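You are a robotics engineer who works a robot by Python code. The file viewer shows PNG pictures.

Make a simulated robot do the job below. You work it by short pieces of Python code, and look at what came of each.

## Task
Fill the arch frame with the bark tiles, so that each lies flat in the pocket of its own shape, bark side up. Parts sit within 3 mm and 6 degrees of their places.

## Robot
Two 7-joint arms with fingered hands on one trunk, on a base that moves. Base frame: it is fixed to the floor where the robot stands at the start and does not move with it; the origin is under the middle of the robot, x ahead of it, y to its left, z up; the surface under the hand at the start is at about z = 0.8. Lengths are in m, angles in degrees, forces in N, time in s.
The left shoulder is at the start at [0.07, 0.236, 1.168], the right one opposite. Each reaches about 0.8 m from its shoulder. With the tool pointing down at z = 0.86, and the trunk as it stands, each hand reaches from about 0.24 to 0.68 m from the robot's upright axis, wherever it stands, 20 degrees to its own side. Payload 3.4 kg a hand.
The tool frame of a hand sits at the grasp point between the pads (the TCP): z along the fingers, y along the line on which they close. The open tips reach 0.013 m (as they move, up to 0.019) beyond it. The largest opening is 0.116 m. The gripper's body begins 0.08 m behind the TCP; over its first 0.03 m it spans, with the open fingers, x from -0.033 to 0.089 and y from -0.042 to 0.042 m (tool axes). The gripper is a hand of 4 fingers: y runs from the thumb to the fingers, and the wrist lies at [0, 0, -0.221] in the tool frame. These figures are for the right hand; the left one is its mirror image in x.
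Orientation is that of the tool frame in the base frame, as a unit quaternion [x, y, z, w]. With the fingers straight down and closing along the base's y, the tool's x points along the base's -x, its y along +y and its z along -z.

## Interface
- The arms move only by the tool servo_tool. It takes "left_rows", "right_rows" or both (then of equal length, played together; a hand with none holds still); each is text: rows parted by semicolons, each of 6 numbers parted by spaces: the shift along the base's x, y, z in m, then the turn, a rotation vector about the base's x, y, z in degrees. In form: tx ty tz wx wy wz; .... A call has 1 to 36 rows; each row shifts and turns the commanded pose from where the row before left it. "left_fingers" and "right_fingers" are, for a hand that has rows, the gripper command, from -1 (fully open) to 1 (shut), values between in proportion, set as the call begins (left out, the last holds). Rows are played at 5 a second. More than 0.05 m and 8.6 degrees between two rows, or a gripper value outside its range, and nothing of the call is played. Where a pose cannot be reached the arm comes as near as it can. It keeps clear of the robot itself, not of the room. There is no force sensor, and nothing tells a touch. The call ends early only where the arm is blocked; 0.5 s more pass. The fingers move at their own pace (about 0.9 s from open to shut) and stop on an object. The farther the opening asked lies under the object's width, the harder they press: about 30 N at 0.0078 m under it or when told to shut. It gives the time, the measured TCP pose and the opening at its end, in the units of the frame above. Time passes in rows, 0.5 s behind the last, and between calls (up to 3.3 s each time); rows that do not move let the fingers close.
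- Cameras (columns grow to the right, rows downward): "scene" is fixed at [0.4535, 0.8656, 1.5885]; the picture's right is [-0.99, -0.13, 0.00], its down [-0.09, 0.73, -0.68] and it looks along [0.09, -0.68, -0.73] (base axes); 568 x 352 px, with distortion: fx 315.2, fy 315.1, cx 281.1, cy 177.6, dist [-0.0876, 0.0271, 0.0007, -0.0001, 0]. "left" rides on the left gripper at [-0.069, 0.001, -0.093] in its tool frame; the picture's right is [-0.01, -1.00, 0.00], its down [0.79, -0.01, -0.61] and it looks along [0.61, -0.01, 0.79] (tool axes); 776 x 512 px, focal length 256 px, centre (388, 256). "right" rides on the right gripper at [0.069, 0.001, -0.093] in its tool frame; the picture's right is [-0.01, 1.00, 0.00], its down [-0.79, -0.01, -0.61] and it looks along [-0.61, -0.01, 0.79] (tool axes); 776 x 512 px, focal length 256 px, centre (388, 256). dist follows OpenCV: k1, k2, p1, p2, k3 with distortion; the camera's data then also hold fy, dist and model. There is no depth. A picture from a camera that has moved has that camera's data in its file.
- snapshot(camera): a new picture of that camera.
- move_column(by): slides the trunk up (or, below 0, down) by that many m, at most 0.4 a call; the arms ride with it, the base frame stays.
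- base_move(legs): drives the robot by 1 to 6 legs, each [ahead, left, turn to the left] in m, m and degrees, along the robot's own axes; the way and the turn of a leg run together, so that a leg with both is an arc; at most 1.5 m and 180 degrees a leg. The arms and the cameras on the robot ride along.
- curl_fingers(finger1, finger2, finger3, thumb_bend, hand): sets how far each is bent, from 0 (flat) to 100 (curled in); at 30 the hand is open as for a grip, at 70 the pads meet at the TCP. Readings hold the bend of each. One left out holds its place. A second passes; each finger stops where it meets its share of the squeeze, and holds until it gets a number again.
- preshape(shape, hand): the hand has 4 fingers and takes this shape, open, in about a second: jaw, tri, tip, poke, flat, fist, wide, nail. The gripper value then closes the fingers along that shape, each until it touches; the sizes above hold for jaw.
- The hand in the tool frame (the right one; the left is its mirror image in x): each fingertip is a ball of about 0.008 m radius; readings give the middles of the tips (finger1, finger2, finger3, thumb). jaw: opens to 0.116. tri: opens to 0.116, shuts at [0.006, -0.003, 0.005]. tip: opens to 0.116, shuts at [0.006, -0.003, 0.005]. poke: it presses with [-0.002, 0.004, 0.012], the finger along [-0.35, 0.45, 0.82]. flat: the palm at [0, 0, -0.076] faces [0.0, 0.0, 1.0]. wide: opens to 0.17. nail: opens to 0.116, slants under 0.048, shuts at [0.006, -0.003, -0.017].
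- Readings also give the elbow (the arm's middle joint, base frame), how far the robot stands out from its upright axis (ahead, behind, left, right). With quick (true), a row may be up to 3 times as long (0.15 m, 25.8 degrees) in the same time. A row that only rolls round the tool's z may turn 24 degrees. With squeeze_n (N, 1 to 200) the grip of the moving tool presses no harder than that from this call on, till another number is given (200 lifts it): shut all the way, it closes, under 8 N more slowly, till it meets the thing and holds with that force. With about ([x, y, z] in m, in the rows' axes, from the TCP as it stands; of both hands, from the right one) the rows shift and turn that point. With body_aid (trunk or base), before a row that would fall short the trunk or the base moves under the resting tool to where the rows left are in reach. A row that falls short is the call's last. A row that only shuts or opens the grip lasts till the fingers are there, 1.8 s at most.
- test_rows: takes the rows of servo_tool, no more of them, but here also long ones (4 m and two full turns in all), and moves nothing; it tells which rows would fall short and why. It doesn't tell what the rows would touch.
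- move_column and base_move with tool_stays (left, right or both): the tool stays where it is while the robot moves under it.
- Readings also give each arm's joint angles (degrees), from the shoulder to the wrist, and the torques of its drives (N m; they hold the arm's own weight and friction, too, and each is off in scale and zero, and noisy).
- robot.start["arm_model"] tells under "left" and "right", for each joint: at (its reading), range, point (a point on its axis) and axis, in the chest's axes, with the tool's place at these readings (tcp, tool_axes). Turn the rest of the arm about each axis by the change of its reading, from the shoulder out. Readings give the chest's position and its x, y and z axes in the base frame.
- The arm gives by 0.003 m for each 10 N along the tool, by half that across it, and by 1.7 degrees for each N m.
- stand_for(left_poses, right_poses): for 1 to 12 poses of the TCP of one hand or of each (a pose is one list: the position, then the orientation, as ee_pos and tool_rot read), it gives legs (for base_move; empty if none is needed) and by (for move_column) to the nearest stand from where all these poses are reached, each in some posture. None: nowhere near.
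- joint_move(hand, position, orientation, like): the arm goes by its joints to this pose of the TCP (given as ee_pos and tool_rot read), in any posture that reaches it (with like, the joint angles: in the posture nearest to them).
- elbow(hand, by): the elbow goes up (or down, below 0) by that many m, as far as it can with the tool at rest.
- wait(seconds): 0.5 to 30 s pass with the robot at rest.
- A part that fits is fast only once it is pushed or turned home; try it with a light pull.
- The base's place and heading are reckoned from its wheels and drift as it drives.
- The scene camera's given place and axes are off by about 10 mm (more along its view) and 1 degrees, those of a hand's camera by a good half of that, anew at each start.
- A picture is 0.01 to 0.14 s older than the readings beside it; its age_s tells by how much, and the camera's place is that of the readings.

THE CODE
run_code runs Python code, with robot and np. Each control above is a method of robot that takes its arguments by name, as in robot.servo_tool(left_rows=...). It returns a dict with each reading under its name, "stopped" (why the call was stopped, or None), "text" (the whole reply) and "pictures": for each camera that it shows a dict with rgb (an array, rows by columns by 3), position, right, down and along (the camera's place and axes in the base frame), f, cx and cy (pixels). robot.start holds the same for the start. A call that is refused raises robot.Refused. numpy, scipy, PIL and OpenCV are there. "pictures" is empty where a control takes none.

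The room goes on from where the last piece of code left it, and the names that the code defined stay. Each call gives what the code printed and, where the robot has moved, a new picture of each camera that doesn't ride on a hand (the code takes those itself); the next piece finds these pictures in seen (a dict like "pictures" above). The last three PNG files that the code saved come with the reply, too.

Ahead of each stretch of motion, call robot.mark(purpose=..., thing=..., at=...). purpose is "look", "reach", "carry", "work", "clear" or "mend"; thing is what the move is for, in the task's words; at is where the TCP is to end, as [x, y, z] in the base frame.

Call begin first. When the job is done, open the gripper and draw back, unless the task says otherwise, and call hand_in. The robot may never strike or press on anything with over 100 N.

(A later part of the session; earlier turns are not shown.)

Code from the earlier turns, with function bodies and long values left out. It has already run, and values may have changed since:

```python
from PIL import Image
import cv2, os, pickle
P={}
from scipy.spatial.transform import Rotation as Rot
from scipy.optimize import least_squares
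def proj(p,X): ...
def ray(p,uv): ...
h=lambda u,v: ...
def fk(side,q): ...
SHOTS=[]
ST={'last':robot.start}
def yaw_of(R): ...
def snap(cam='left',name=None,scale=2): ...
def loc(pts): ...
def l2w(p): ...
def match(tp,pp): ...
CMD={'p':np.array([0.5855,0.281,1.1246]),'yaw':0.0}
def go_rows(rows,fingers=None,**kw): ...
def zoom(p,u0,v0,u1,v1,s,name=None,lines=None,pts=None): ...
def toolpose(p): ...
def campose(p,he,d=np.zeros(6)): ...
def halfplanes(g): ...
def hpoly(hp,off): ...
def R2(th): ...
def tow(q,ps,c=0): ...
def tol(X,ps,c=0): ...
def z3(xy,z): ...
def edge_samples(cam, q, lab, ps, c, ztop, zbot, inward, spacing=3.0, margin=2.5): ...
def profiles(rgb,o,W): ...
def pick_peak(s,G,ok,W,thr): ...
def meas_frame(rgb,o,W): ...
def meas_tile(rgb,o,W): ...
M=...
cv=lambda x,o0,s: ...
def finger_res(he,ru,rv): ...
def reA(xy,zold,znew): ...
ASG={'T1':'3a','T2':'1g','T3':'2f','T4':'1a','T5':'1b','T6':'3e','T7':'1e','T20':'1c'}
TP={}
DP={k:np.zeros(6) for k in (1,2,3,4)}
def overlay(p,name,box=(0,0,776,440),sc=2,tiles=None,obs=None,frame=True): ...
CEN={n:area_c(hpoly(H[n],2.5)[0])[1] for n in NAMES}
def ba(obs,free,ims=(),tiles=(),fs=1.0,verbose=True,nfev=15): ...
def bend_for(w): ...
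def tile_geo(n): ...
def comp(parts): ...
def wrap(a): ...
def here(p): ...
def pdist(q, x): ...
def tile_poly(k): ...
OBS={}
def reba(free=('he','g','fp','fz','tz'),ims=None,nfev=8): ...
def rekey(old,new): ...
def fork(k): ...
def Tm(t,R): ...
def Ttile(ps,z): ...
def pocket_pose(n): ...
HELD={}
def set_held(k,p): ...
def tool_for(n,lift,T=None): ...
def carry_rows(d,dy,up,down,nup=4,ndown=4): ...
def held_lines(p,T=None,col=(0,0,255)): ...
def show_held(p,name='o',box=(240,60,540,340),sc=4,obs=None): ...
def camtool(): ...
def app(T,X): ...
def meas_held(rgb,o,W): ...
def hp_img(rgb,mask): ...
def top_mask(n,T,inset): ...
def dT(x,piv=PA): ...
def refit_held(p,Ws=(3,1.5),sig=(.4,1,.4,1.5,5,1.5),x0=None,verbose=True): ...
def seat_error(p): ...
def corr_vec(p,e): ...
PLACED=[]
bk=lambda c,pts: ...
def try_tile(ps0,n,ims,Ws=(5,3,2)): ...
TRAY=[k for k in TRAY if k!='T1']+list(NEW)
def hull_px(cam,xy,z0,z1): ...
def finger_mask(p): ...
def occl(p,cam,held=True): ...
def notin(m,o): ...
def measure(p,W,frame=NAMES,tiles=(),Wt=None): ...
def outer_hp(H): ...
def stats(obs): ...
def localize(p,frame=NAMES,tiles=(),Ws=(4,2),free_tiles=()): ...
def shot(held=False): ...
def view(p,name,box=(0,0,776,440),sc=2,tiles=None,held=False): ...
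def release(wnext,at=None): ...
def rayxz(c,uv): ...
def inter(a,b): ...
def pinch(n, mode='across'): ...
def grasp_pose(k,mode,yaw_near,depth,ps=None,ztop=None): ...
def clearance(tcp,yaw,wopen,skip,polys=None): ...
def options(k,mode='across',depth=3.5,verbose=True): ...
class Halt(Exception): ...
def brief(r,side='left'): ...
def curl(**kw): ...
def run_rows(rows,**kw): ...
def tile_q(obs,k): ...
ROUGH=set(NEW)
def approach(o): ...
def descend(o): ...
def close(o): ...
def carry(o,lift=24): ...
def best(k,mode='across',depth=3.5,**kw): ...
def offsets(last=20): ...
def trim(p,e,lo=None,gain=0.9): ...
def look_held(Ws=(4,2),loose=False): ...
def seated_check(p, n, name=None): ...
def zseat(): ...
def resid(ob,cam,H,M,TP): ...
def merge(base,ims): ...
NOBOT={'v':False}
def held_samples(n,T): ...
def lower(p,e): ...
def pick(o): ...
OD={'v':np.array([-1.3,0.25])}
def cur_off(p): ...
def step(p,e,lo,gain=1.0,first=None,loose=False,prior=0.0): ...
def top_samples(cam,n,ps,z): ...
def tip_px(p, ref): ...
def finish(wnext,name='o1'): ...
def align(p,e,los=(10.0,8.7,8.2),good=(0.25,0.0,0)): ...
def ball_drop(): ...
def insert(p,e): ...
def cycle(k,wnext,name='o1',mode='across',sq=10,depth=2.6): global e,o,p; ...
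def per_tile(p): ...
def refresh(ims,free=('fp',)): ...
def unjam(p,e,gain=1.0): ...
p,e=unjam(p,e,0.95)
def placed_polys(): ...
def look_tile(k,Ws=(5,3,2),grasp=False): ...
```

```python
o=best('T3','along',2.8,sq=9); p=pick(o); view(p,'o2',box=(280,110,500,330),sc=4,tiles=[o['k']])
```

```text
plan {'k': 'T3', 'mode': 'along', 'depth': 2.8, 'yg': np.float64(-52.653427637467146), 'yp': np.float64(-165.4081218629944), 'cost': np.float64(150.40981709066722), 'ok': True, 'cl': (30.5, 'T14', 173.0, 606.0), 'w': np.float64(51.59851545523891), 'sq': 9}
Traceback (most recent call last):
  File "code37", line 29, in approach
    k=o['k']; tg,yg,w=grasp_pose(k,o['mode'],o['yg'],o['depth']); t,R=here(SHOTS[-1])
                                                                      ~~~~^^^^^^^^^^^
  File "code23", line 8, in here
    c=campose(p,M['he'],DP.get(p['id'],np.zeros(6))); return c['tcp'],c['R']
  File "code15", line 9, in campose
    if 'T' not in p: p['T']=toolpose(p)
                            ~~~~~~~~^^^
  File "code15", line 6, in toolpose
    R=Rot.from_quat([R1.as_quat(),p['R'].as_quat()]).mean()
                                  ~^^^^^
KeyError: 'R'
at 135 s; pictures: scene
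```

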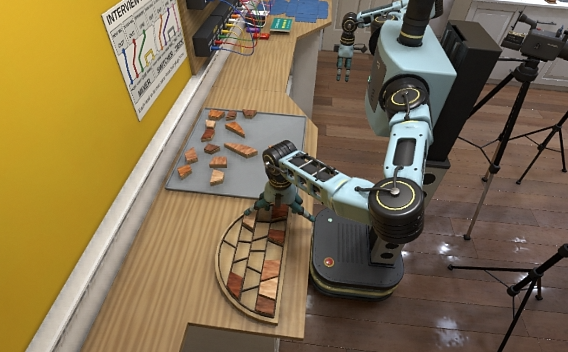

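```python
def lastshot(): return [s for s in SHOTS if s['cam']=='left'][-1]
def shift_frame(dx,dy,dth=0.,about=None):
    c=M['fp'][:2].copy() if about is None else np.array(about)
    mv=lambda ps:np.r_[R2(dth)@(ps[:2]-c)+c+[dx,dy],ps[2]+dth]
    M['fp']=mv(M['fp'])
    for n in PLACED: TP['S'+n]=mv(TP['S'+n])
shift_frame(0,-1.0); DP[67][1]-=1.0
MEAN={'tray':np.array([-0.9,0.0,0.4])/1000,'frame':np.array([-1.3,0.5,0.6])/1000}
def approach(o,hover=0.026):
    k=o['k']; tg,yg,w=grasp_pose(k,o['mode'],o['yg'],o['depth'])
    robot.mark(purpose='reach',thing='bark tile',at=list(map(float,tg)))
    run_rows(carry_rows(tg+[0,0,hover]-MEAN['tray']-CMD['p'],yg-CMD['yaw'],0.04,0),squeeze_n=o.get('sq',8))
    return look_tile(k)
def descend(o):
    k=o['k']; tg,yg,w=grasp_pose(k,o['mode'],o['yg'],o['depth']); t,R=here(lastshot()); d=tg-t; dy=wrap(yg-yaw_of(R))
    d=d+0.5*(t-CMD['p']-MEAN['tray'])
    if np.linalg.norm(d[:2])>0.012: raise Halt('far off')
    cl=clearance(tg,yg,ST['last']['left_grip_width']*1000,k)
    if cl[0]<1.5: raise Halt(f'clearance {cl}')
    run_rows(comp([(0,2,[d[0],d[1],0,0,0,dy]),(0,4,[0,0,d[2],0,0,0])]))
    p=look_tile(k,Ws=(4,2)); tg,yg,w=grasp_pose(k,o['mode'],o['yg'],o['depth']); t,R=here(p); e=R.inv().apply(tg-t)*1000
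    print('  grasp error (tool axes)',e.round(2),round(wrap(yg-yaw_of(R)),2),'off',((t-CMD['p'])*1000).round(2)); o['e']=e
    if abs(e[0])>2.6 or abs(e[1])>3 or e[2]<-o.get('zlow',2.0) or o['depth']-e[2]<o.get('dmin',0.3): raise Halt('grasp off')
    return p
def carry(o,lift=24):
    n=HELD['n']; tt,Rt=tool_for(n,lift); yp=o['yp']+wrap(yaw_of(Rt)-o['yp'])
    robot.mark(purpose='carry',thing='bark tile to its pocket',at=list(map(float,tool_for(n,1)[0])))
    run_rows(carry_rows(tt-MEAN['frame']-CMD['p'],yp-CMD['yaw'],0.06,0))
    p,e=look_held(); OBS[p['id']]=p['obs']
    if HELD['q']['ncc']<0.55 or HELD['q']['n']<50: show_held(p); raise Halt('in-hand fit poor')
    return p,e
p=pick(o); view(p,'o2',box=(280,110,500,330),sc=4,tiles=[o['k']])
```

```text
t 137.8  pos [0.5316 0.0259 0.8553] yaw -52.8 q [ 71  25 -88 108  72 -90 120] elbow z 1.0859 A [ 39.8   5.  -40.3   4.7]
  im 69  t:360/0.17/0.03 dpose [ 0.    0.   -1.09 -0.03  0.12  0.  ]
   T3 2f moved [ 0.93 -0.15  0.05] fit 91 0.36 4
 t 139.0  pos [0.5327 0.0238 0.8271] yaw -52.4 q [ 69  24 -90 105  69 -87 120] elbow z 1.0744 A [ 39.8   5.  -40.3   4.7]
  im 70  t:345/0.26/0.02 dpose [ 0.    0.01  0.3  -0.12  0.22  0.  ]
   T3 2f moved [ 0.12 -0.07 -0.16] fit 111 0.44 4
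Traceback (most recent call last):
  File "code60", line 33, in <module>
    p=pick(o); view(p,'o2',box=(280,110,500,330),sc=4,tiles=[o['k']])
  File "code45", line 27, in pick
    approach(o); descend(o); return close(o)
                 ~~~~~~~^^^
  File "code60", line 22, in descend
    p=look_tile(k,Ws=(4,2)); tg,yg,w=grasp_pose(k,o['mode'],o['yg'],o['depth']); t,R=here(p); e=R.inv().apply(tg-t)*1000
  File "code58", line 9, in look_tile
    if q[0]<45 or q[1]>0.42 or q[2]<3: view(p,'o'); raise Halt('tile not found well')
                                                    ^^^^^^^^^^^^^^^^^^^^^^^^^^^^^^^^^
Halt: tile not found well
at 139 s; pictures: scene, o.png
```

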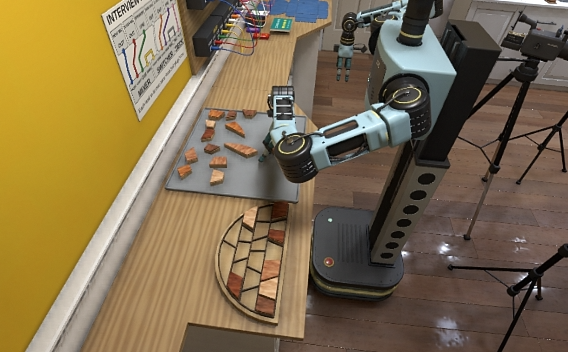

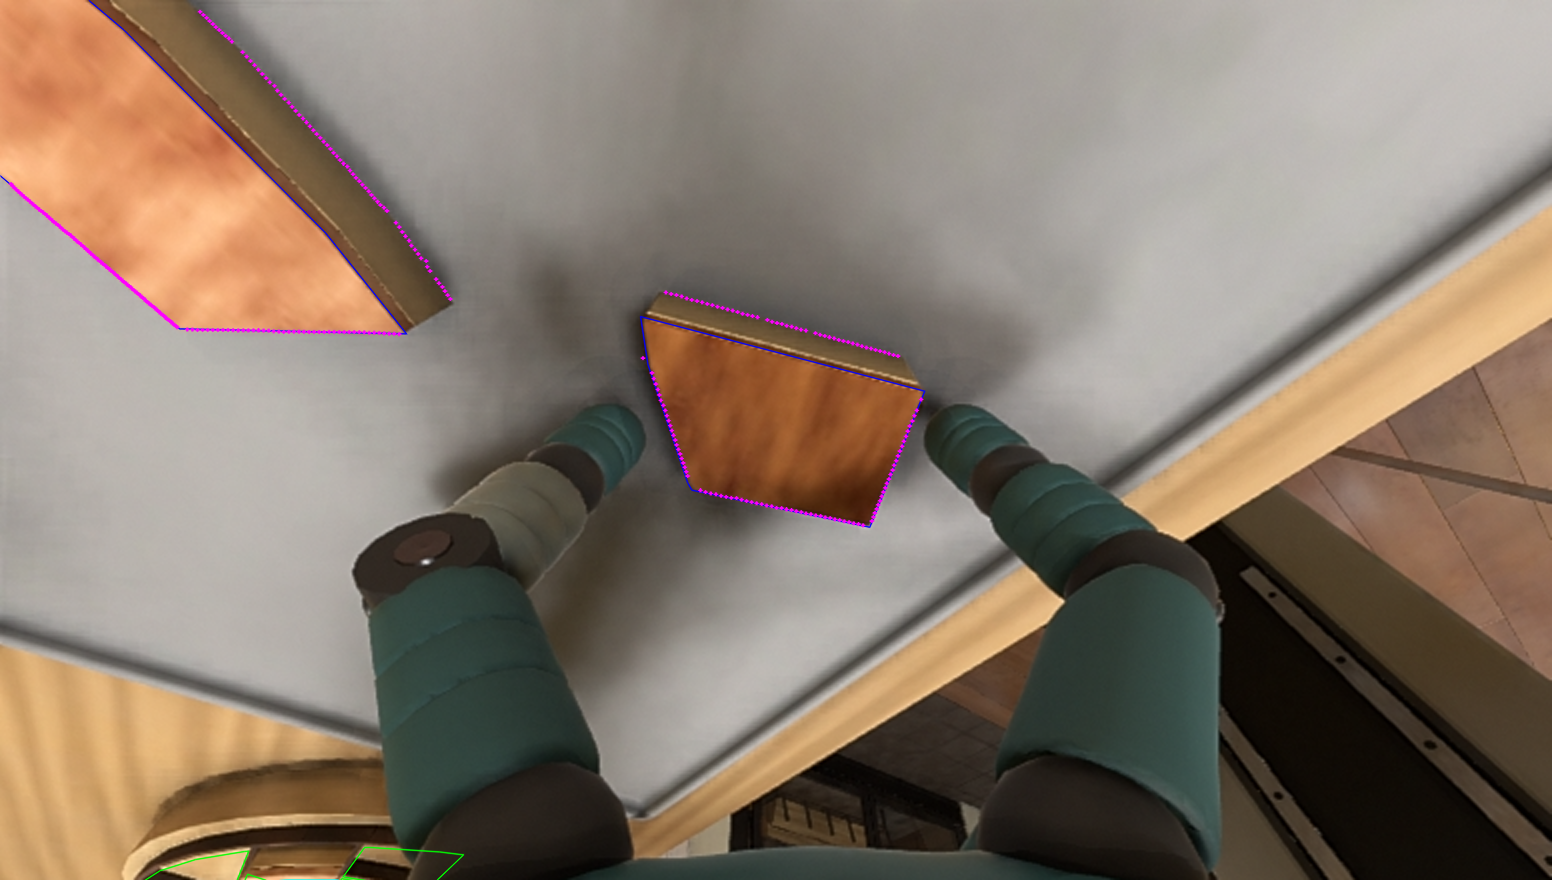

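```python
def tile_obs(base,ims,ps):
    out=[]
    for i in ims:
        TP['x']=ps.copy(); ASG['x']=ASG[base]; sh=SHOTS[i]; keep=sh.get('heldT'); sh['heldT']=None
        out+=measure(sh,2.5,[],['x']); sh['heldT']=keep
    return out
def fit_thick(base,ims,ps,n=None):
    obs=tile_obs(base,ims,ps); H=halfplanes(M['g']); n=ASG[base]
    def f(x):
        m=dict(M); m['tz']=M['tz']+[x[3],x[3],0,0,0]; rs=[]
        for ob in obs:
            j=ims.index(ob['im']); d=DP[ob['im']]+np.r_[x[4+3*j:7+3*j],0,0,0]
            rs.append(resid(ob,campose(SHOTS[ob['im']],M['he'],d),H,m,{'x':x[:3]}))
        return np.r_[np.concatenate(rs),x[4:]/0.3*0.3]
    s=least_squares(f,np.r_[ps,0,np.zeros(3*len(ims))],loss='soft_l1',f_scale=0.3); r=s.fun[:-3*len(ims)]
    return s.x[3].round(2),len(r),(1.48*np.median(abs(r))).round(2)
first=lambda b:[k for k in TP if k.startswith(b+'_')][0]
for b,ims,ps in (('T1',[2,3,4,5],TP['T1o']),('T2',[2,3,4,5,6],TP['T2o']),('T2',[9,10,60,61],TP[first('T2')]),('T3',[2,4,6,9,15,69,70],TP['T3']),('T4',[2,4,15,16],TP[first('T4')]),('T5',[2,4,15,24,25],TP[first('T5')]),('T6',[2,4,9,15,16,24,44,45],TP[first('T6')]),('T7',[2,4,24,25,44,53,54],TP[first('T7')]),('T20',[2,3,4,9,33,34],TP[first('T20')]),('T14',[2,15,16,44,69,70],TP['T14']),('T13',[9,15,44,45,53,54],TP['T13'])):
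    print(b,ASG[b],fit_thick(b,ims,ps))
for n,th in (('2f',112.8),('2e',293)): print(n,try_tile(np.r_[TP['T3'][:2],th],n,(69,70),Ws=(4,2))[:2])
zoom(SHOTS[70],310,135,470,275,8,'z1')
```

```text
T1 3a (np.float64(-0.32), 224, np.float64(0.13))
T2 1g (np.float64(-0.28), 240, np.float64(0.1))
T2 1g (np.float64(-0.24), 579, np.float64(0.11))
T3 2f (np.float64(-0.01), 559, np.float64(0.12))
T4 1a (np.float64(-0.06), 278, np.float64(0.16))
T5 1b (np.float64(0.16), 359, np.float64(0.14))
T6 3e (np.float64(-0.03), 829, np.float64(0.12))
T7 1e (np.float64(-0.23), 420, np.float64(0.11))
T20 1c (np.float64(-0.09), 505, np.float64(0.13))
T14 4a (np.float64(0.52), 831, np.float64(0.11))
T13 4b (np.float64(0.45), 758, np.float64(0.09))
2f (np.float64(0.4140117817670971), 187)
2e (np.float64(0.42523212634847424), 193)
at 139 s; pictures: z1.png
```

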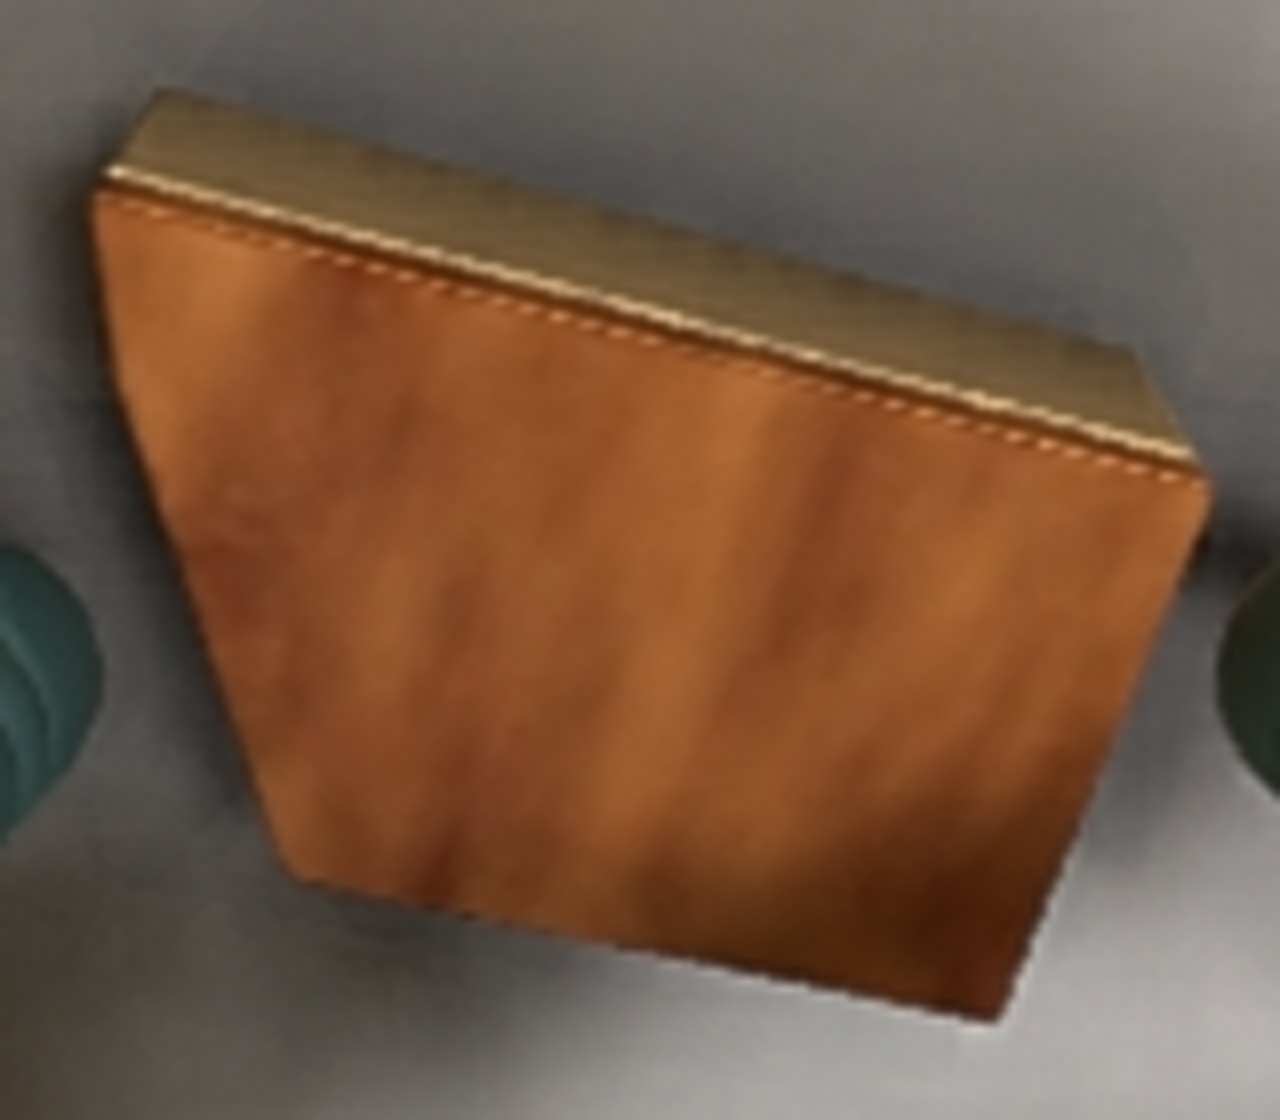

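```python
def edge_report(base,ims):
    obs=tile_obs(base,ims,TP[base]); ba(obs,[],(),['x'],fs=0.5,verbose=False); out={}
    for ob in obs:
        for l in np.unique(ob['lab']):
            for t in (True,False):
                s=(ob['lab']==l)&(ob['top']==t)
                if s.sum()>4: out.setdefault((int(l),'top' if t else 'bot'),[]).append((ob['im'],float(np.median(ob['r'][s]/ob['sc'][s]).round(2))))
    print(base,TP['x'].round(2))
    for k in sorted(out): print('  ',k,out[k])
edge_report('T14',[2,15,16,33,34,44,45,60,61,69,70]); edge_report('T13',[9,15,16,24,25,44,45,53,54]); edge_report('T3',[2,4,6,9,15,60,61,69,70])
pp=SHOTS[70]; obs=localize(pp,frame=[],tiles=['T3'],Ws=(3,2),free_tiles=['T3']); print(tile_q(obs,'T3'),TP['T3'])
```

```text
T14 [673.34  29.11 242.63]
   (0, 'bot') [(2, 0.7), (33, 0.85), (34, 0.86)]
   (0, 'top') [(15, 1.2), (16, 1.34), (44, 1.06), (45, 0.96), (60, 0.79), (61, 0.87), (69, 0.01), (70, -0.09)]
   (3, 'bot') [(2, 0.2), (33, 0.25), (34, 0.21), (60, 0.48), (61, 0.47)]
   (3, 'top') [(16, 0.24), (44, 0.51), (69, -0.19), (70, -0.48)]
   (12, 'bot') [(45, -0.0), (69, 0.16), (70, 0.17)]
   (12, 'top') [(2, -0.16), (33, -0.2), (34, -0.1)]
   (13, 'bot') [(15, -0.07), (16, 0.07), (69, 0.15), (70, 0.25)]
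   (13, 'top') [(2, -0.34), (33, -0.18)]
   (14, 'bot') [(15, -0.02), (16, 0.12), (69, 0.15), (70, 0.32)]
   (14, 'top') [(2, -0.31)]
   (15, 'bot') [(15, -0.0), (16, 0.08), (44, 0.05), (45, 0.16)]
   (15, 'top') [(2, -0.19)]
   (16, 'bot') [(15, 0.18), (16, 0.11), (44, 0.03), (45, 0.33)]
T13 [723.28 -89.21 239.64]
   (0, 'bot') [(9, 0.5)]
   (0, 'top') [(15, 0.3), (24, 1.41), (25, 1.25), (44, 0.26), (45, 0.14), (53, -0.11), (54, -0.54)]
   (2, 'bot') [(53, 0.19), (54, 0.63)]
   (2, 'top') [(24, 0.39), (25, 0.28)]
   (9, 'bot') [(9, 0.23), (15, 0.12), (16, 0.24), (44, 0.09), (45, 0.19)]
   (10, 'bot') [(15, 0.04), (44, -0.06), (45, 0.08), (53, 0.47), (54, 0.73)]
   (11, 'bot') [(44, -0.13), (45, 0.05), (53, 0.32), (54, 0.71)]
T3 [545.52   7.89 112.77]
   (0, 'bot') [(69, 0.31), (70, 0.41)]
   (0, 'top') [(2, -0.27), (4, -0.21), (6, -0.11), (9, -0.08), (60, -0.2), (61, -0.11)]
   (1, 'bot') [(2, 0.03), (4, 0.11), (6, 0.13), (9, 0.13), (60, 0.07), (61, 0.14)]
   (1, 'top') [(15, 0.02), (69, -0.54), (70, -0.67)]
   (2, 'bot') [(15, 0.01)]
   (2, 'top') [(2, -0.37), (4, 0.16), (6, 0.09), (60, 0.11), (61, 0.04), (69, -0.68), (70, -0.89)]
   (6, 'bot') [(2, -0.35), (9, 0.01)]
   (6, 'top') [(15, -0.21), (69, 1.5), (70, 0.13)]
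  im 70  t:126/0.14/0.02 dpose [ 0.    0.    1.01 -0.01 -0.    0.  ]
(124, 0.19846380258184695, 4) [546.14528698   7.95103355 112.7779669 ]
at 139 s; pictures: none, as the robot has not moved
```

```python
SKIP={'T13','T14'}
def look_tile(k,Ws=(5,3,2),grasp=False):
    p=shot(); old=TP[k].copy(); fork(k)
    near=[t for t in TRAY if np.linalg.norm(TP[t][:2]-old[:2])<260 and (t not in SKIP or t==k)]
    obs=localize(p,frame=[],tiles=near,Ws=Ws,free_tiles=[k]+[t for t in near if t in ROUGH]); OBS[p['id']]=obs
    q=tile_q(obs,k); print('  ',k,ASG[k],'moved',(TP[k]-old).round(2),'fit',q[0],round(q[1],2),q[2])
    if q[0]<45 or q[1]>0.42 or q[2]<3: view(p,'o'); raise Halt('tile not found well')
    return p
tg,yg,w=grasp_pose('T3',o['mode'],o['yg'],o['depth']); t,R=here(pp); er=R.inv().apply(tg-t)*1000; print(er.round(2),wrap(yg-yaw_of(R)))
if np.abs(er).max()>2.4: raise Halt('off')
p=close(o); view(p,'o2',box=(280,110,500,330),sc=4,tiles=[o['k']])
```

```text
[ 0.25 -0.74  1.04] -0.3701071184181046
 t 140.2  pos [0.5325 0.0238 0.8272] yaw -52.4 q [ 69  24 -90 105  69 -87 120] elbow z 1.0746 A [ 34.7   4.9 -28.6   5.1]
  im 71  t:96/0.13/0.00 dpose [ 0.    0.    0.73 -0.01  0.    0.  ]
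   T3 2f moved [2.82 1.67 0.06] fit 96 0.14 5
  squeeze 4.3 pinch below top 2.07
at 140 s; pictures: scene, o2.png
```

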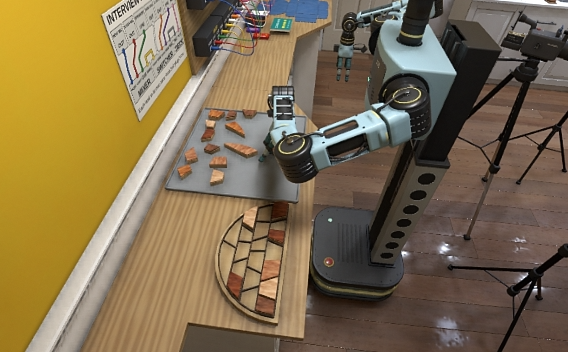

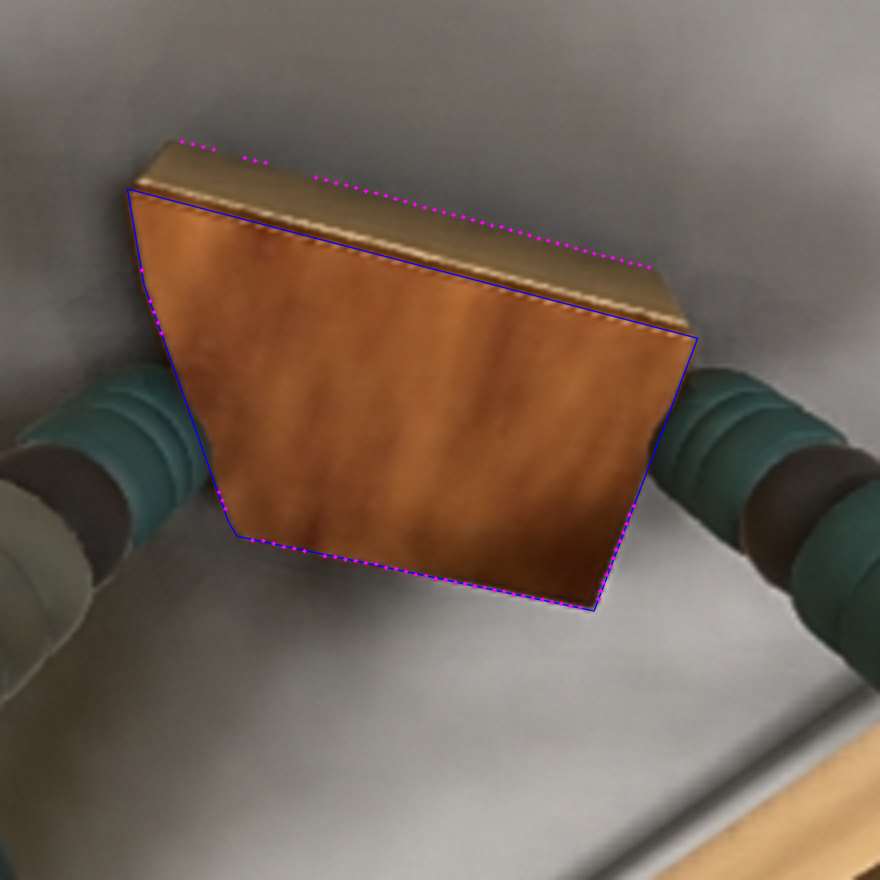

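```python
OD['v']=np.array([-1.3,0.5])
def insert(p,e):
    lo=max(1.0,M['fz'][1]+0.5-ball_drop()-(e['lift']-e['lo']))
    p,e=step(p,e,lo,gain=0.7,first=max(0.0008,(e['lo']-7.6)/1000))
    if HELD['q']['ncc']<0.55: show_held(p); raise Halt('lost')
    if e['hi']>5.2: show_held(p); raise Halt('not in')
    return p,e
p,e=carry(o); view(p,'o2',tiles=[],held=True); p,e=align(p,e); p,e=insert(p,e); finish(60,'o1')
```

```text
t 145.2  pos [0.568  0.317  0.8702] yaw -164.9 q [ 74  74 -86 114  81 -81 -34] elbow z 1.1411 A [ 34.7   4.9 -28.2   4.1]
  im 72  f:467/0.14/0.00 o:166/0.19/0.01 s:379/0.34/0.13 dpose [-1.38 -0.98  0.1   0.08  0.07  0.03]
  in hand [-0.17  1.13 -0.41  1.21  0.82 -0.06] edges [(0, 86, np.float64(0.3)), (1, 46, np.float64(0.06)), (2, 43, np.float64(0.09))] ncc 0.9
  seat {'dxy': [0.95, -0.53], 'dth': 0.24, 'lift': 24.21, 'lo': 23.38, 'hi': 24.98, 'gap': -0.13, 'tilt': [-0.26, -1.34]}
 t 146.1  pos [0.5657 0.3166 0.8579] yaw -165.5 q [ 73  73 -87 113  80 -80 -35] elbow z 1.1386 A [ 34.7   4.9 -28.2   4.1]
  im 73  f:462/0.14/0.00 o:167/0.15/0.02 s:359/0.33/0.11 dpose [-0.64 -1.3  -0.06  0.08  0.    0.02]
  in hand [-0.22  1.14 -0.53  1.14  0.68 -0.07] edges [(0, 85, np.float64(0.3)), (1, 46, np.float64(0.06)), (2, 36, np.float64(0.15))] ncc 0.89
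  seat {'dxy': [-0.79, -0.49], 'dth': -0.26, 'lift': 11.89, 'lo': 11.18, 'hi': 12.53, 'gap': -0.04, 'tilt': [-0.06, -1.23]}
  asked [-0.47  0.61] -13.38 got [ -1.52  -0.07 -12.49] off [-1.63  0.09  1.31] tq [7.45, 2.53, 5.71, 0.81]
 t 146.7  pos [0.5667 0.3181 0.8559] yaw -165.5 q [ 73  73 -87 113  80 -79 -35] elbow z 1.1362 A [ 34.7   4.9 -28.2   4.1]
  im 74  f:451/0.14/0.00 o:162/0.11/0.01 s:349/0.31/0.10 dpose [ 0.2  -1.53 -0.52  0.04 -0.    0.1 ]
  in hand [-0.23  1.15 -0.52  1.19  0.6  -0.08] edges [(0, 82, np.float64(0.47)), (1, 46, np.float64(0.06)), (2, 35, np.float64(0.12))] ncc 0.89
  seat {'dxy': [-0.02, 0.45], 'dth': -0.24, 'lift': 9.32, 'lo': 8.62, 'hi': 9.94, 'gap': 0.38, 'tilt': [0.04, -1.27]}
  asked [0.63 0.49] -2.48 got [ 0.8   0.94 -2.57] off [-1.46  0.53  1.23] tq [7.52, 1.99, 5.81, 0.22]
 t 147.8  pos [0.5662 0.3182 0.8466] yaw -164.9 q [ 72  73 -87 112  79 -78 -35] elbow z 1.135 A [ 34.7   4.9 -28.2   4.1]
  im 75  f:434/0.16/0.00 o:154/0.09/0.00 s:364/0.28/0.11 dpose [-0.1  -0.92  0.53  0.13  0.03  0.08]
  in hand [-0.27  1.2  -0.53  1.27  0.04 -0.03] edges [(0, 85, np.float64(0.37)), (1, 46, np.float64(0.04))] ncc 0.9
  seat {'dxy': [0.29, 0.24], 'dth': 0.22, 'lift': 0.57, 'lo': -0.01, 'hi': 1.33, 'gap': 0.54, 'tilt': [0.67, -1.21]}
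  asked [-0.02 -0.26] -7.62 got [ 0.44  0.04 -8.79] off [-1.    0.83  0.06] tq [7.65, 2.04, 6.03, 0.6]
 t 148.8  pos [0.5662 0.318  0.8469] yaw -164.9 q [ 72  73 -87 112  79 -78 -35] elbow z 1.135 A [ 38.7   5.1 -39.2   5.5]
  im 76  f:419/0.18/0.00 o:156/0.14/0.01 s:503/0.28/0.09 dpose [-0.06 -0.9   0.53  0.12  0.04  0.09]
  seated 2f off [0.3  0.52 0.05] n 98 mad 0.18 out 0.03
  free fit 2f dz -0.33 tilt [0.6 0.3] mad 0.15
at 149 s; pictures: scene, o2.png, o1.png
```

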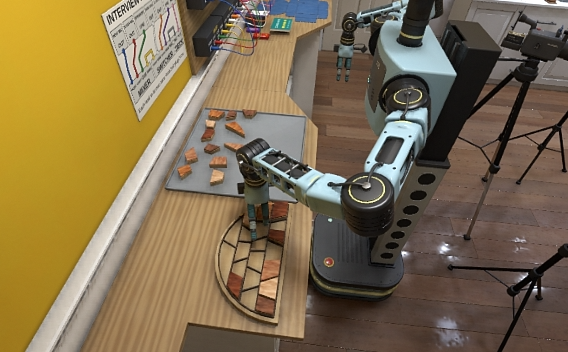

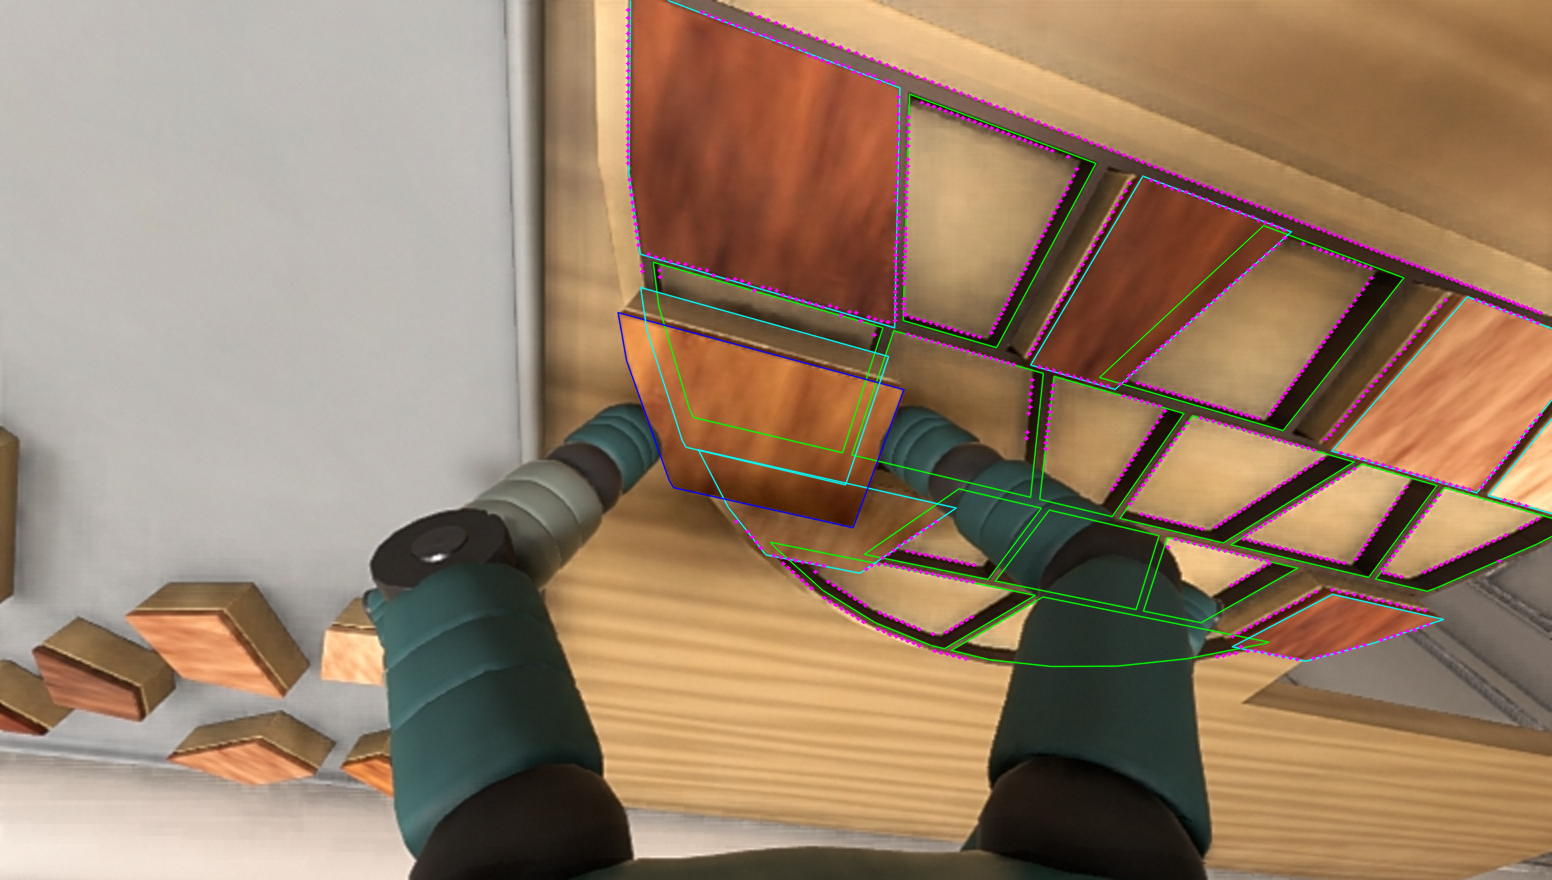

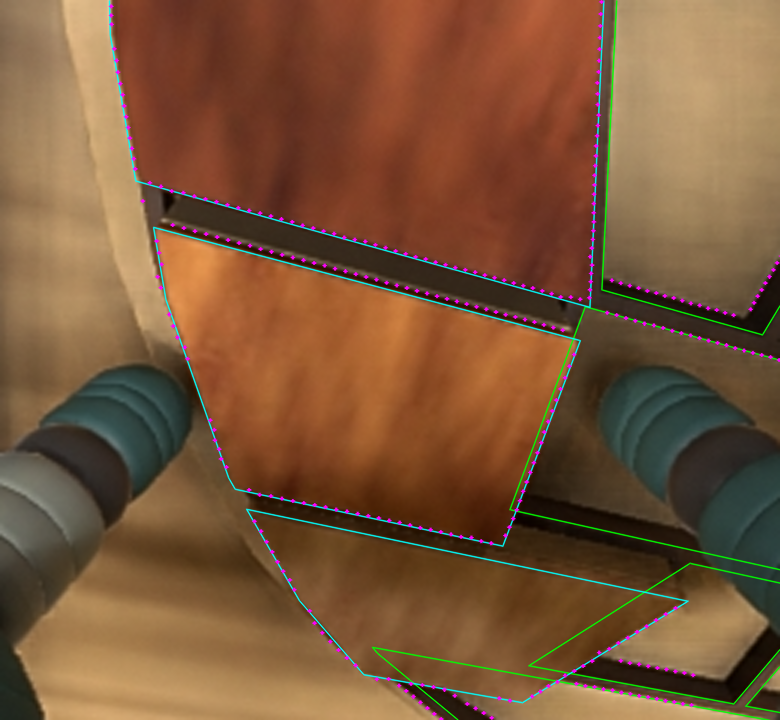

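```python
shift_frame(0,1.0)
for i in (67,72,73,74,75,76): DP[i][1]+=1.0
refresh([32,43,52,57,59,67,72,76],free=('fp',))
Rx=lambda a:Rot.from_euler('x',a,degrees=True).as_matrix(); Ry=lambda a:Rot.from_euler('y',a,degrees=True).as_matrix(); Rz=lambda a:Rot.from_euler('z',a,degrees=True).as_matrix()
E0=np.array([0.029,0,-0.2735]); W0=np.array([0.001,0,-0.5775]); SH=np.array([0.0667,0.2355,0])
qq=[72,73,-87,112,79,-78,-35]; pts=fk('left',qq)[2]
for s3 in (1,-1): print(s3,SH+Ry(-qq[0])@Rx(qq[1])@Rz(s3*qq[2])@(E0+Ry(-qq[3])@(W0-E0)),pts[5])
```

```text
f:4636/0.12/0.00 o:1104/0.12/0.00 s:1992/0.29/0.07 fp [480.33 434.19   0.1 ] {'3a': [-0.47, -0.68, 0.0], '1a': [-0.44, 0.2, 0.0], '1b': [-0.52, -0.34, 0.16], '1c': [-0.46, 0.09, -0.04], '3e': [-0.78, -0.15, 0.28], '1e': [-0.47, 0.41, -0.22], '1g': [-0.29, -0.92, 0.0], '2f': [0.24, 0.48, 0.03]}
1 [ 0.41536995  0.31914602 -0.09560592] [ 0.41528855  0.32005979 -0.0941259 ]
-1 [-0.16836975  0.50679747  0.09406261] [ 0.41528855  0.32005979 -0.0941259 ]
at 149 s; pictures: none, as the robot has not moved
```

```python
def ik_margin(W,base,zs=1.165):
    # best joint margin (deg) over elbow swivels for a wrist point, tool straight down
    d=Rz(-base[2])@(W-[base[0],base[1],zs])-SH; L=np.linalg.norm(d)
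    j4s=np.arange(12,145,1.); c,s=np.cos(np.radians(j4s)),np.sin(np.radians(j4s)); f=W0-E0
    vx=E0[0]+f[0]*c-f[2]*s; vz=E0[2]+f[0]*s+f[2]*c; Ls=np.hypot(vx,vz)
    if L>Ls[0] or L<Ls[-1]: return -99,None
    j4=np.interp(L,Ls[::-1],j4s[::-1]); v=E0+Ry(-j4)@f; fa=Ry(-j4)@[0,0,-1.]; best=(-99,None)
    for j3 in np.arange(-140,1,10.):
        R3=RZ[j3]; u=R3@v; r=np.hypot(u[1],u[2])
        if abs(d[1])>r: continue
        for sg in (1,-1):
            a=np.arctan2(u[2],u[1]); j2=sg*np.arccos(d[1]/r)-a; j2=(j2+np.pi)%(2*np.pi)-np.pi
            c2,s2=np.cos(j2),np.sin(j2); R2_=np.array([[1,0,0],[0,c2,-s2],[0,s2,c2]]); w=R2_@u
            j1=np.arctan2(d[2],d[0])-np.arctan2(w[2],w[0]); j1=(j1+np.pi)%(2*np.pi)-np.pi
            c1,s1=np.cos(j1),np.sin(j1); Rr=np.array([[c1,0,-s1],[0,1,0],[s1,0,c1]])@R2_@R3
            j1,j2=np.degrees([j1,j2]); ez=zs+(Rr@E0)[2]; j6=np.degrees(np.arccos(-(Rr@fa)[2]))
            if not 20<j1<130 or ez<1.03: continue
            m=min(j2+23,147-j2,144-j4,(j4-24)*0.7,115-j6)
            if m>best[0]: best=(m,(round(j1),round(j2),j3,round(j4),round(j6),round(ez,2)))
    return best
RZ={j:Rz(j) for j in np.arange(-140,1,10.)}
picks={k:TP[k][:2]/1000 for k in TRAY}; plc={ASG[k]:pocket_pose(ASG[k])[:2]/1000+[0,0.019] for k in TRAY}
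def extent(hd): c,s=abs(np.cos(np.radians(hd))),abs(np.sin(np.radians(hd))); return 0.115*c+0.11*s+0.118
res=[]
for hd in (-10,-20,-30,-40,-50):
    bx=0.435-extent(hd)
    for by in np.arange(-0.2,0.06,0.025):
        ms={k:min(ik_margin(np.r_[v,z+0.221],(bx,by,hd))[0] for z in (0.828,0.888)) for k,v in {**picks,**plc}.items()}
        ks=sorted(ms,key=ms.get); res.append((ms[ks[0]],hd,round(bx,3),round(by,3),[(k,round(ms[k])) for k in ks[:4]]))
for r_ in sorted(res,reverse=True)[:10]: print(r_)
```

```text
(np.float64(2.035600021031755), -20, np.float64(0.171), np.float64(-0.125), [('T10', 2), ('2a', 5), ('1f', 10), ('T11', 14)])
(np.float64(-22.561903216927163), -40, np.float64(0.158), np.float64(-0.075), [('1f', -23), ('2e', -12), ('2d', -9), ('1d', -8)])
(np.float64(-24.591434314084296), -50, np.float64(0.159), np.float64(-0.05), [('1f', -25), ('2e', -19), ('3d', -9), ('1d', -7)])
(np.float64(-25.590370392024028), -40, np.float64(0.158), np.float64(-0.025), [('1f', -26), ('1d', -17), ('2d', -12), ('2c', -9)])
(np.float64(-25.973123499615298), -50, np.float64(0.159), np.float64(-0.025), [('1f', -26), ('2e', -20), ('2d', -12), ('4b', -10)])
(np.float64(-27.119128422398916), -40, np.float64(0.158), np.float64(-0.0), [('1f', -27), ('1d', -19), ('2d', -14), ('2c', -11)])
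(-99, -10, np.float64(0.185), np.float64(0.05), [('T8', -99), ('T9', -99), ('T10', -99), ('T11', -99)])
(-99, -10, np.float64(0.185), np.float64(0.025), [('T8', -99), ('T9', -99), ('T10', -99), ('T11', -99)])
(-99, -10, np.float64(0.185), np.float64(-0.0), [('T8', -99), ('T9', -99), ('T10', -99), ('T11', -99)])
(-99, -10, np.float64(0.185), np.float64(-0.025), [('T9', -99), ('T10', -99), ('T11', -99), ('T12', -99)])
at 149 s; pictures: none, as the robot has not moved
```

```python
def xz_strip(i,y,zs=np.linspace(1.0,0.78,440),x=0.92):
    c=campose(SHOTS[i],M['he'],DP[i]); Y,Z=np.meshgrid(np.linspace(y+0.03,y-0.03,120),zs)
    uv=proj(c,np.stack([np.full_like(Y,x),Y,Z],-1)).astype(np.float32); im=cv2.remap(SHOTS[i]['rgb'],uv[...,0],uv[...,1],cv2.INTER_CUBIC)
    cv2.putText(im,str(i),(5,15),0,0.5,(255,0,0),1); print(i,c['position'].round(3)); return im
im=np.hstack([xz_strip(3,0.3),xz_strip(4,0.72),xz_strip(9,0.7),xz_strip(72,0.75),xz_strip(72,-0.2),xz_strip(56,0.75),xz_strip(47,0.7),xz_strip(15,0.2),xz_strip(24,0.1)])
for z in np.arange(0.8,1.0,0.02):
    r_=int((1.0-z)/0.0005); cv2.line(im,(0,r_),(12,r_),(0,0,255),1); cv2.putText(im,f'{z:.2f}',(14,r_+4),0,0.4,(0,0,255),1)
Image.fromarray(cv2.resize(im,None,fx=1.4,fy=2)).save('z1.png')
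```

```text
3 [0.556 0.167 1.097]
4 [0.455 0.202 0.974]
9 [0.509 0.185 0.925]
72 [0.494 0.293 0.968]
72 [0.494 0.293 0.968]
56 [0.505 0.328 0.97 ]
47 [0.589 0.278 0.966]
15 [ 0.513 -0.132  0.949]
24 [ 0.523 -0.209  0.95 ]
at 149 s; pictures: z1.png
```

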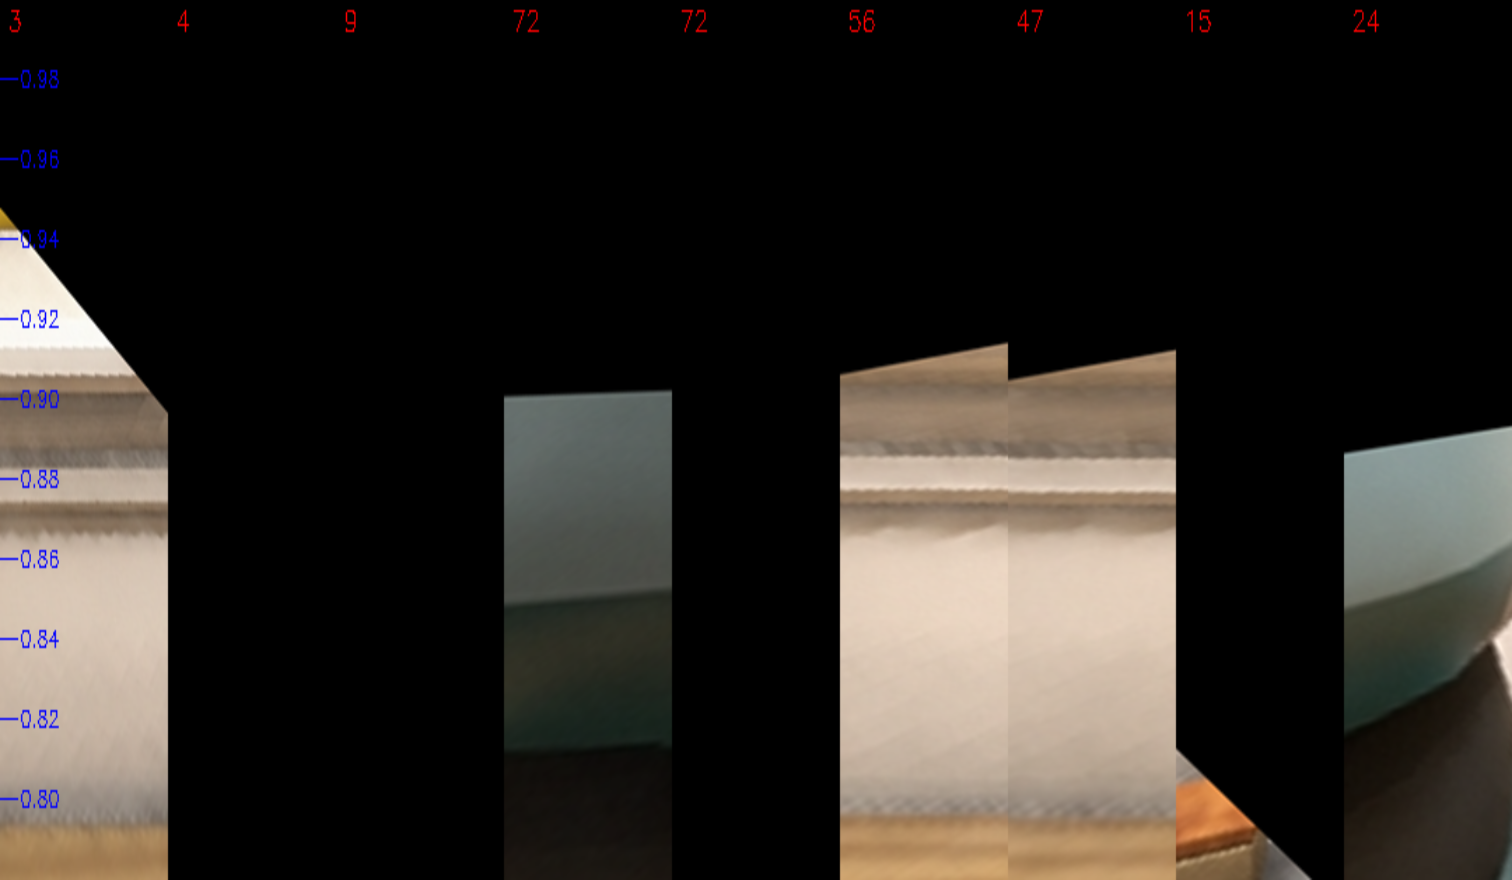

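```python
im=np.hstack([xz_strip(3,0.26),xz_strip(4,0.47),xz_strip(9,0.55),xz_strip(60,0.55),xz_strip(72,0.05),xz_strip(11,0.8),xz_strip(63,0.6),xz_strip(47,0.55)])
Y,Z=np.meshgrid(np.linspace(0.43,0.37,120),np.linspace(1.0,0.78,440))
for cam_,yy in ((P['right'],0.0),):
    uv=proj(cam_,np.stack([np.full_like(Y,0.92),Y-0.4-0.1,Z],-1)).astype(np.float32); im=np.hstack([im,cv2.remap(cam_['rgb'],uv[...,0],uv[...,1],cv2.INTER_CUBIC)])
for z in np.arange(0.8,1.0,0.02):
    r_=int((1.0-z)/0.0005); cv2.line(im,(0,r_),(12,r_),(0,0,255),1); cv2.putText(im,f'{z:.2f}',(14,r_+4),0,0.4,(0,0,255),1)
Image.fromarray(cv2.resize(im,None,fx=1.4,fy=2)).save('z1.png')
```

```text
3 [0.556 0.167 1.097]
4 [0.455 0.202 0.974]
9 [0.509 0.185 0.925]
60 [0.472 0.115 0.951]
72 [0.494 0.293 0.968]
11 [0.588 0.483 0.959]
63 [0.504 0.243 0.967]
47 [0.589 0.278 0.966]
at 149 s; pictures: z1.png
```

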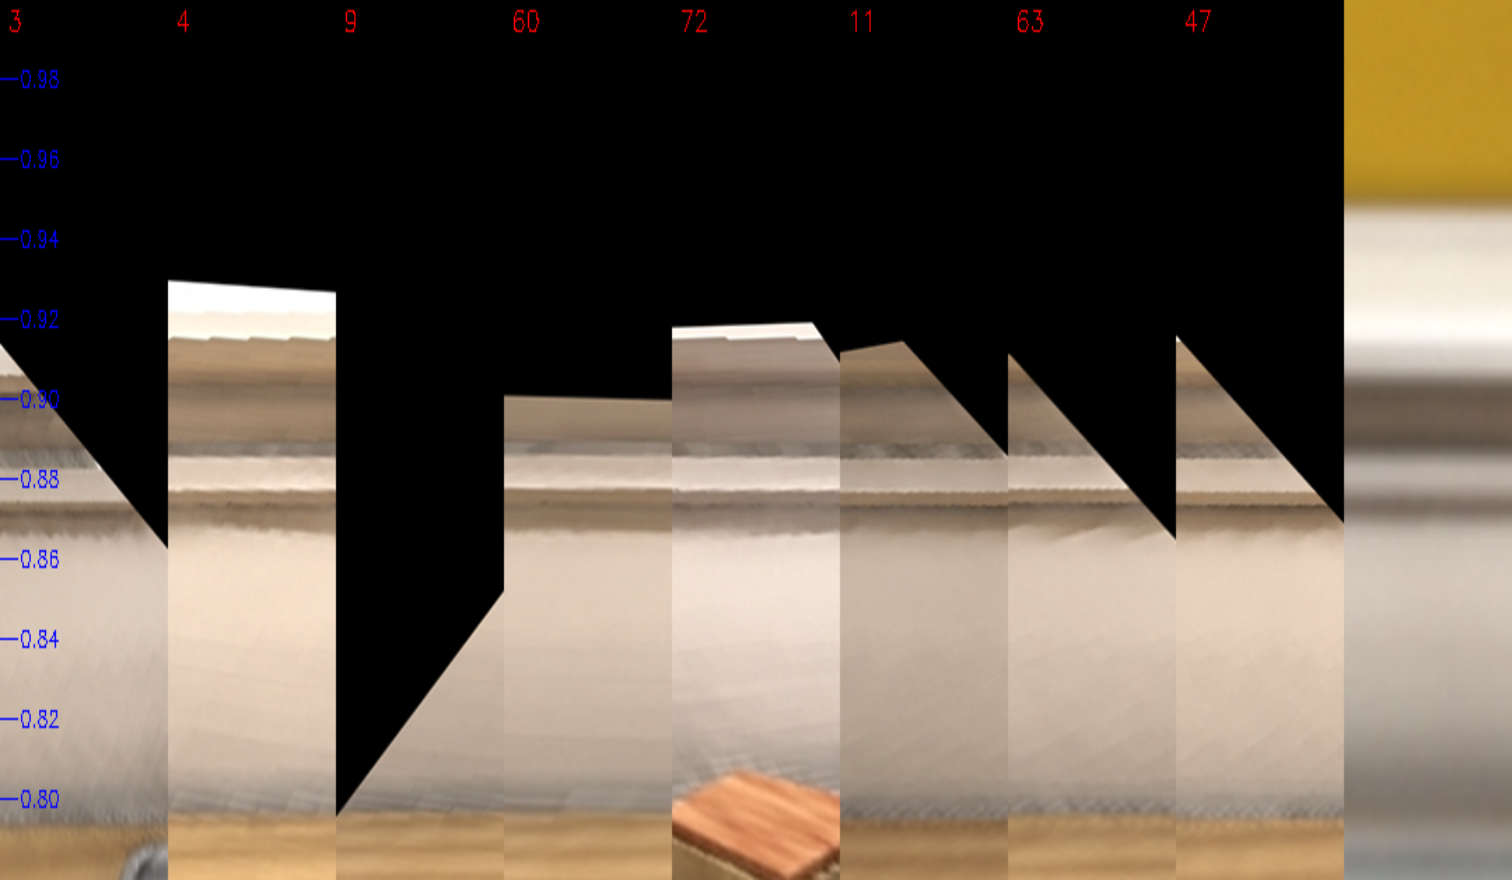

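```python
ct=camtool()
def onplane(uv,x=-0.019):
    d=ray(ct,np.array(h(*uv))); return ((ct['position']+d*(x-ct['position'][0])/d[0])*1000).round(0)
for nm,pts in (('b30',[(1078,443),(1095,482),(1148,590),(1090,860)]),('b50',[(950,443),(1000,485),(1132,590),(1090,860)]),('b58',[(886,443),(938,485),(1097,585),(1090,860)])):
    print(nm,[onplane(q).tolist() for q in pts])
zoom(SHOTS[10],380,170,680,470,3,'z1'); view(SHOTS[54],'z2') if 'placed' in SHOTS[54] else None
```

```text
b30 [[-19.0, -66.0, 3.0], [-19.0, -62.0, -13.0], [-19.0, -55.0, -43.0], [-19.0, -28.0, -79.0]]
b50 [[-19.0, -37.0, 3.0], [-19.0, -42.0, -14.0], [-19.0, -52.0, -43.0], [-19.0, -28.0, -79.0]]
b58 [[-19.0, -23.0, 3.0], [-19.0, -30.0, -14.0], [-19.0, -48.0, -42.0], [-19.0, -28.0, -79.0]]
at 149 s; pictures: z1.png, z2.png
```

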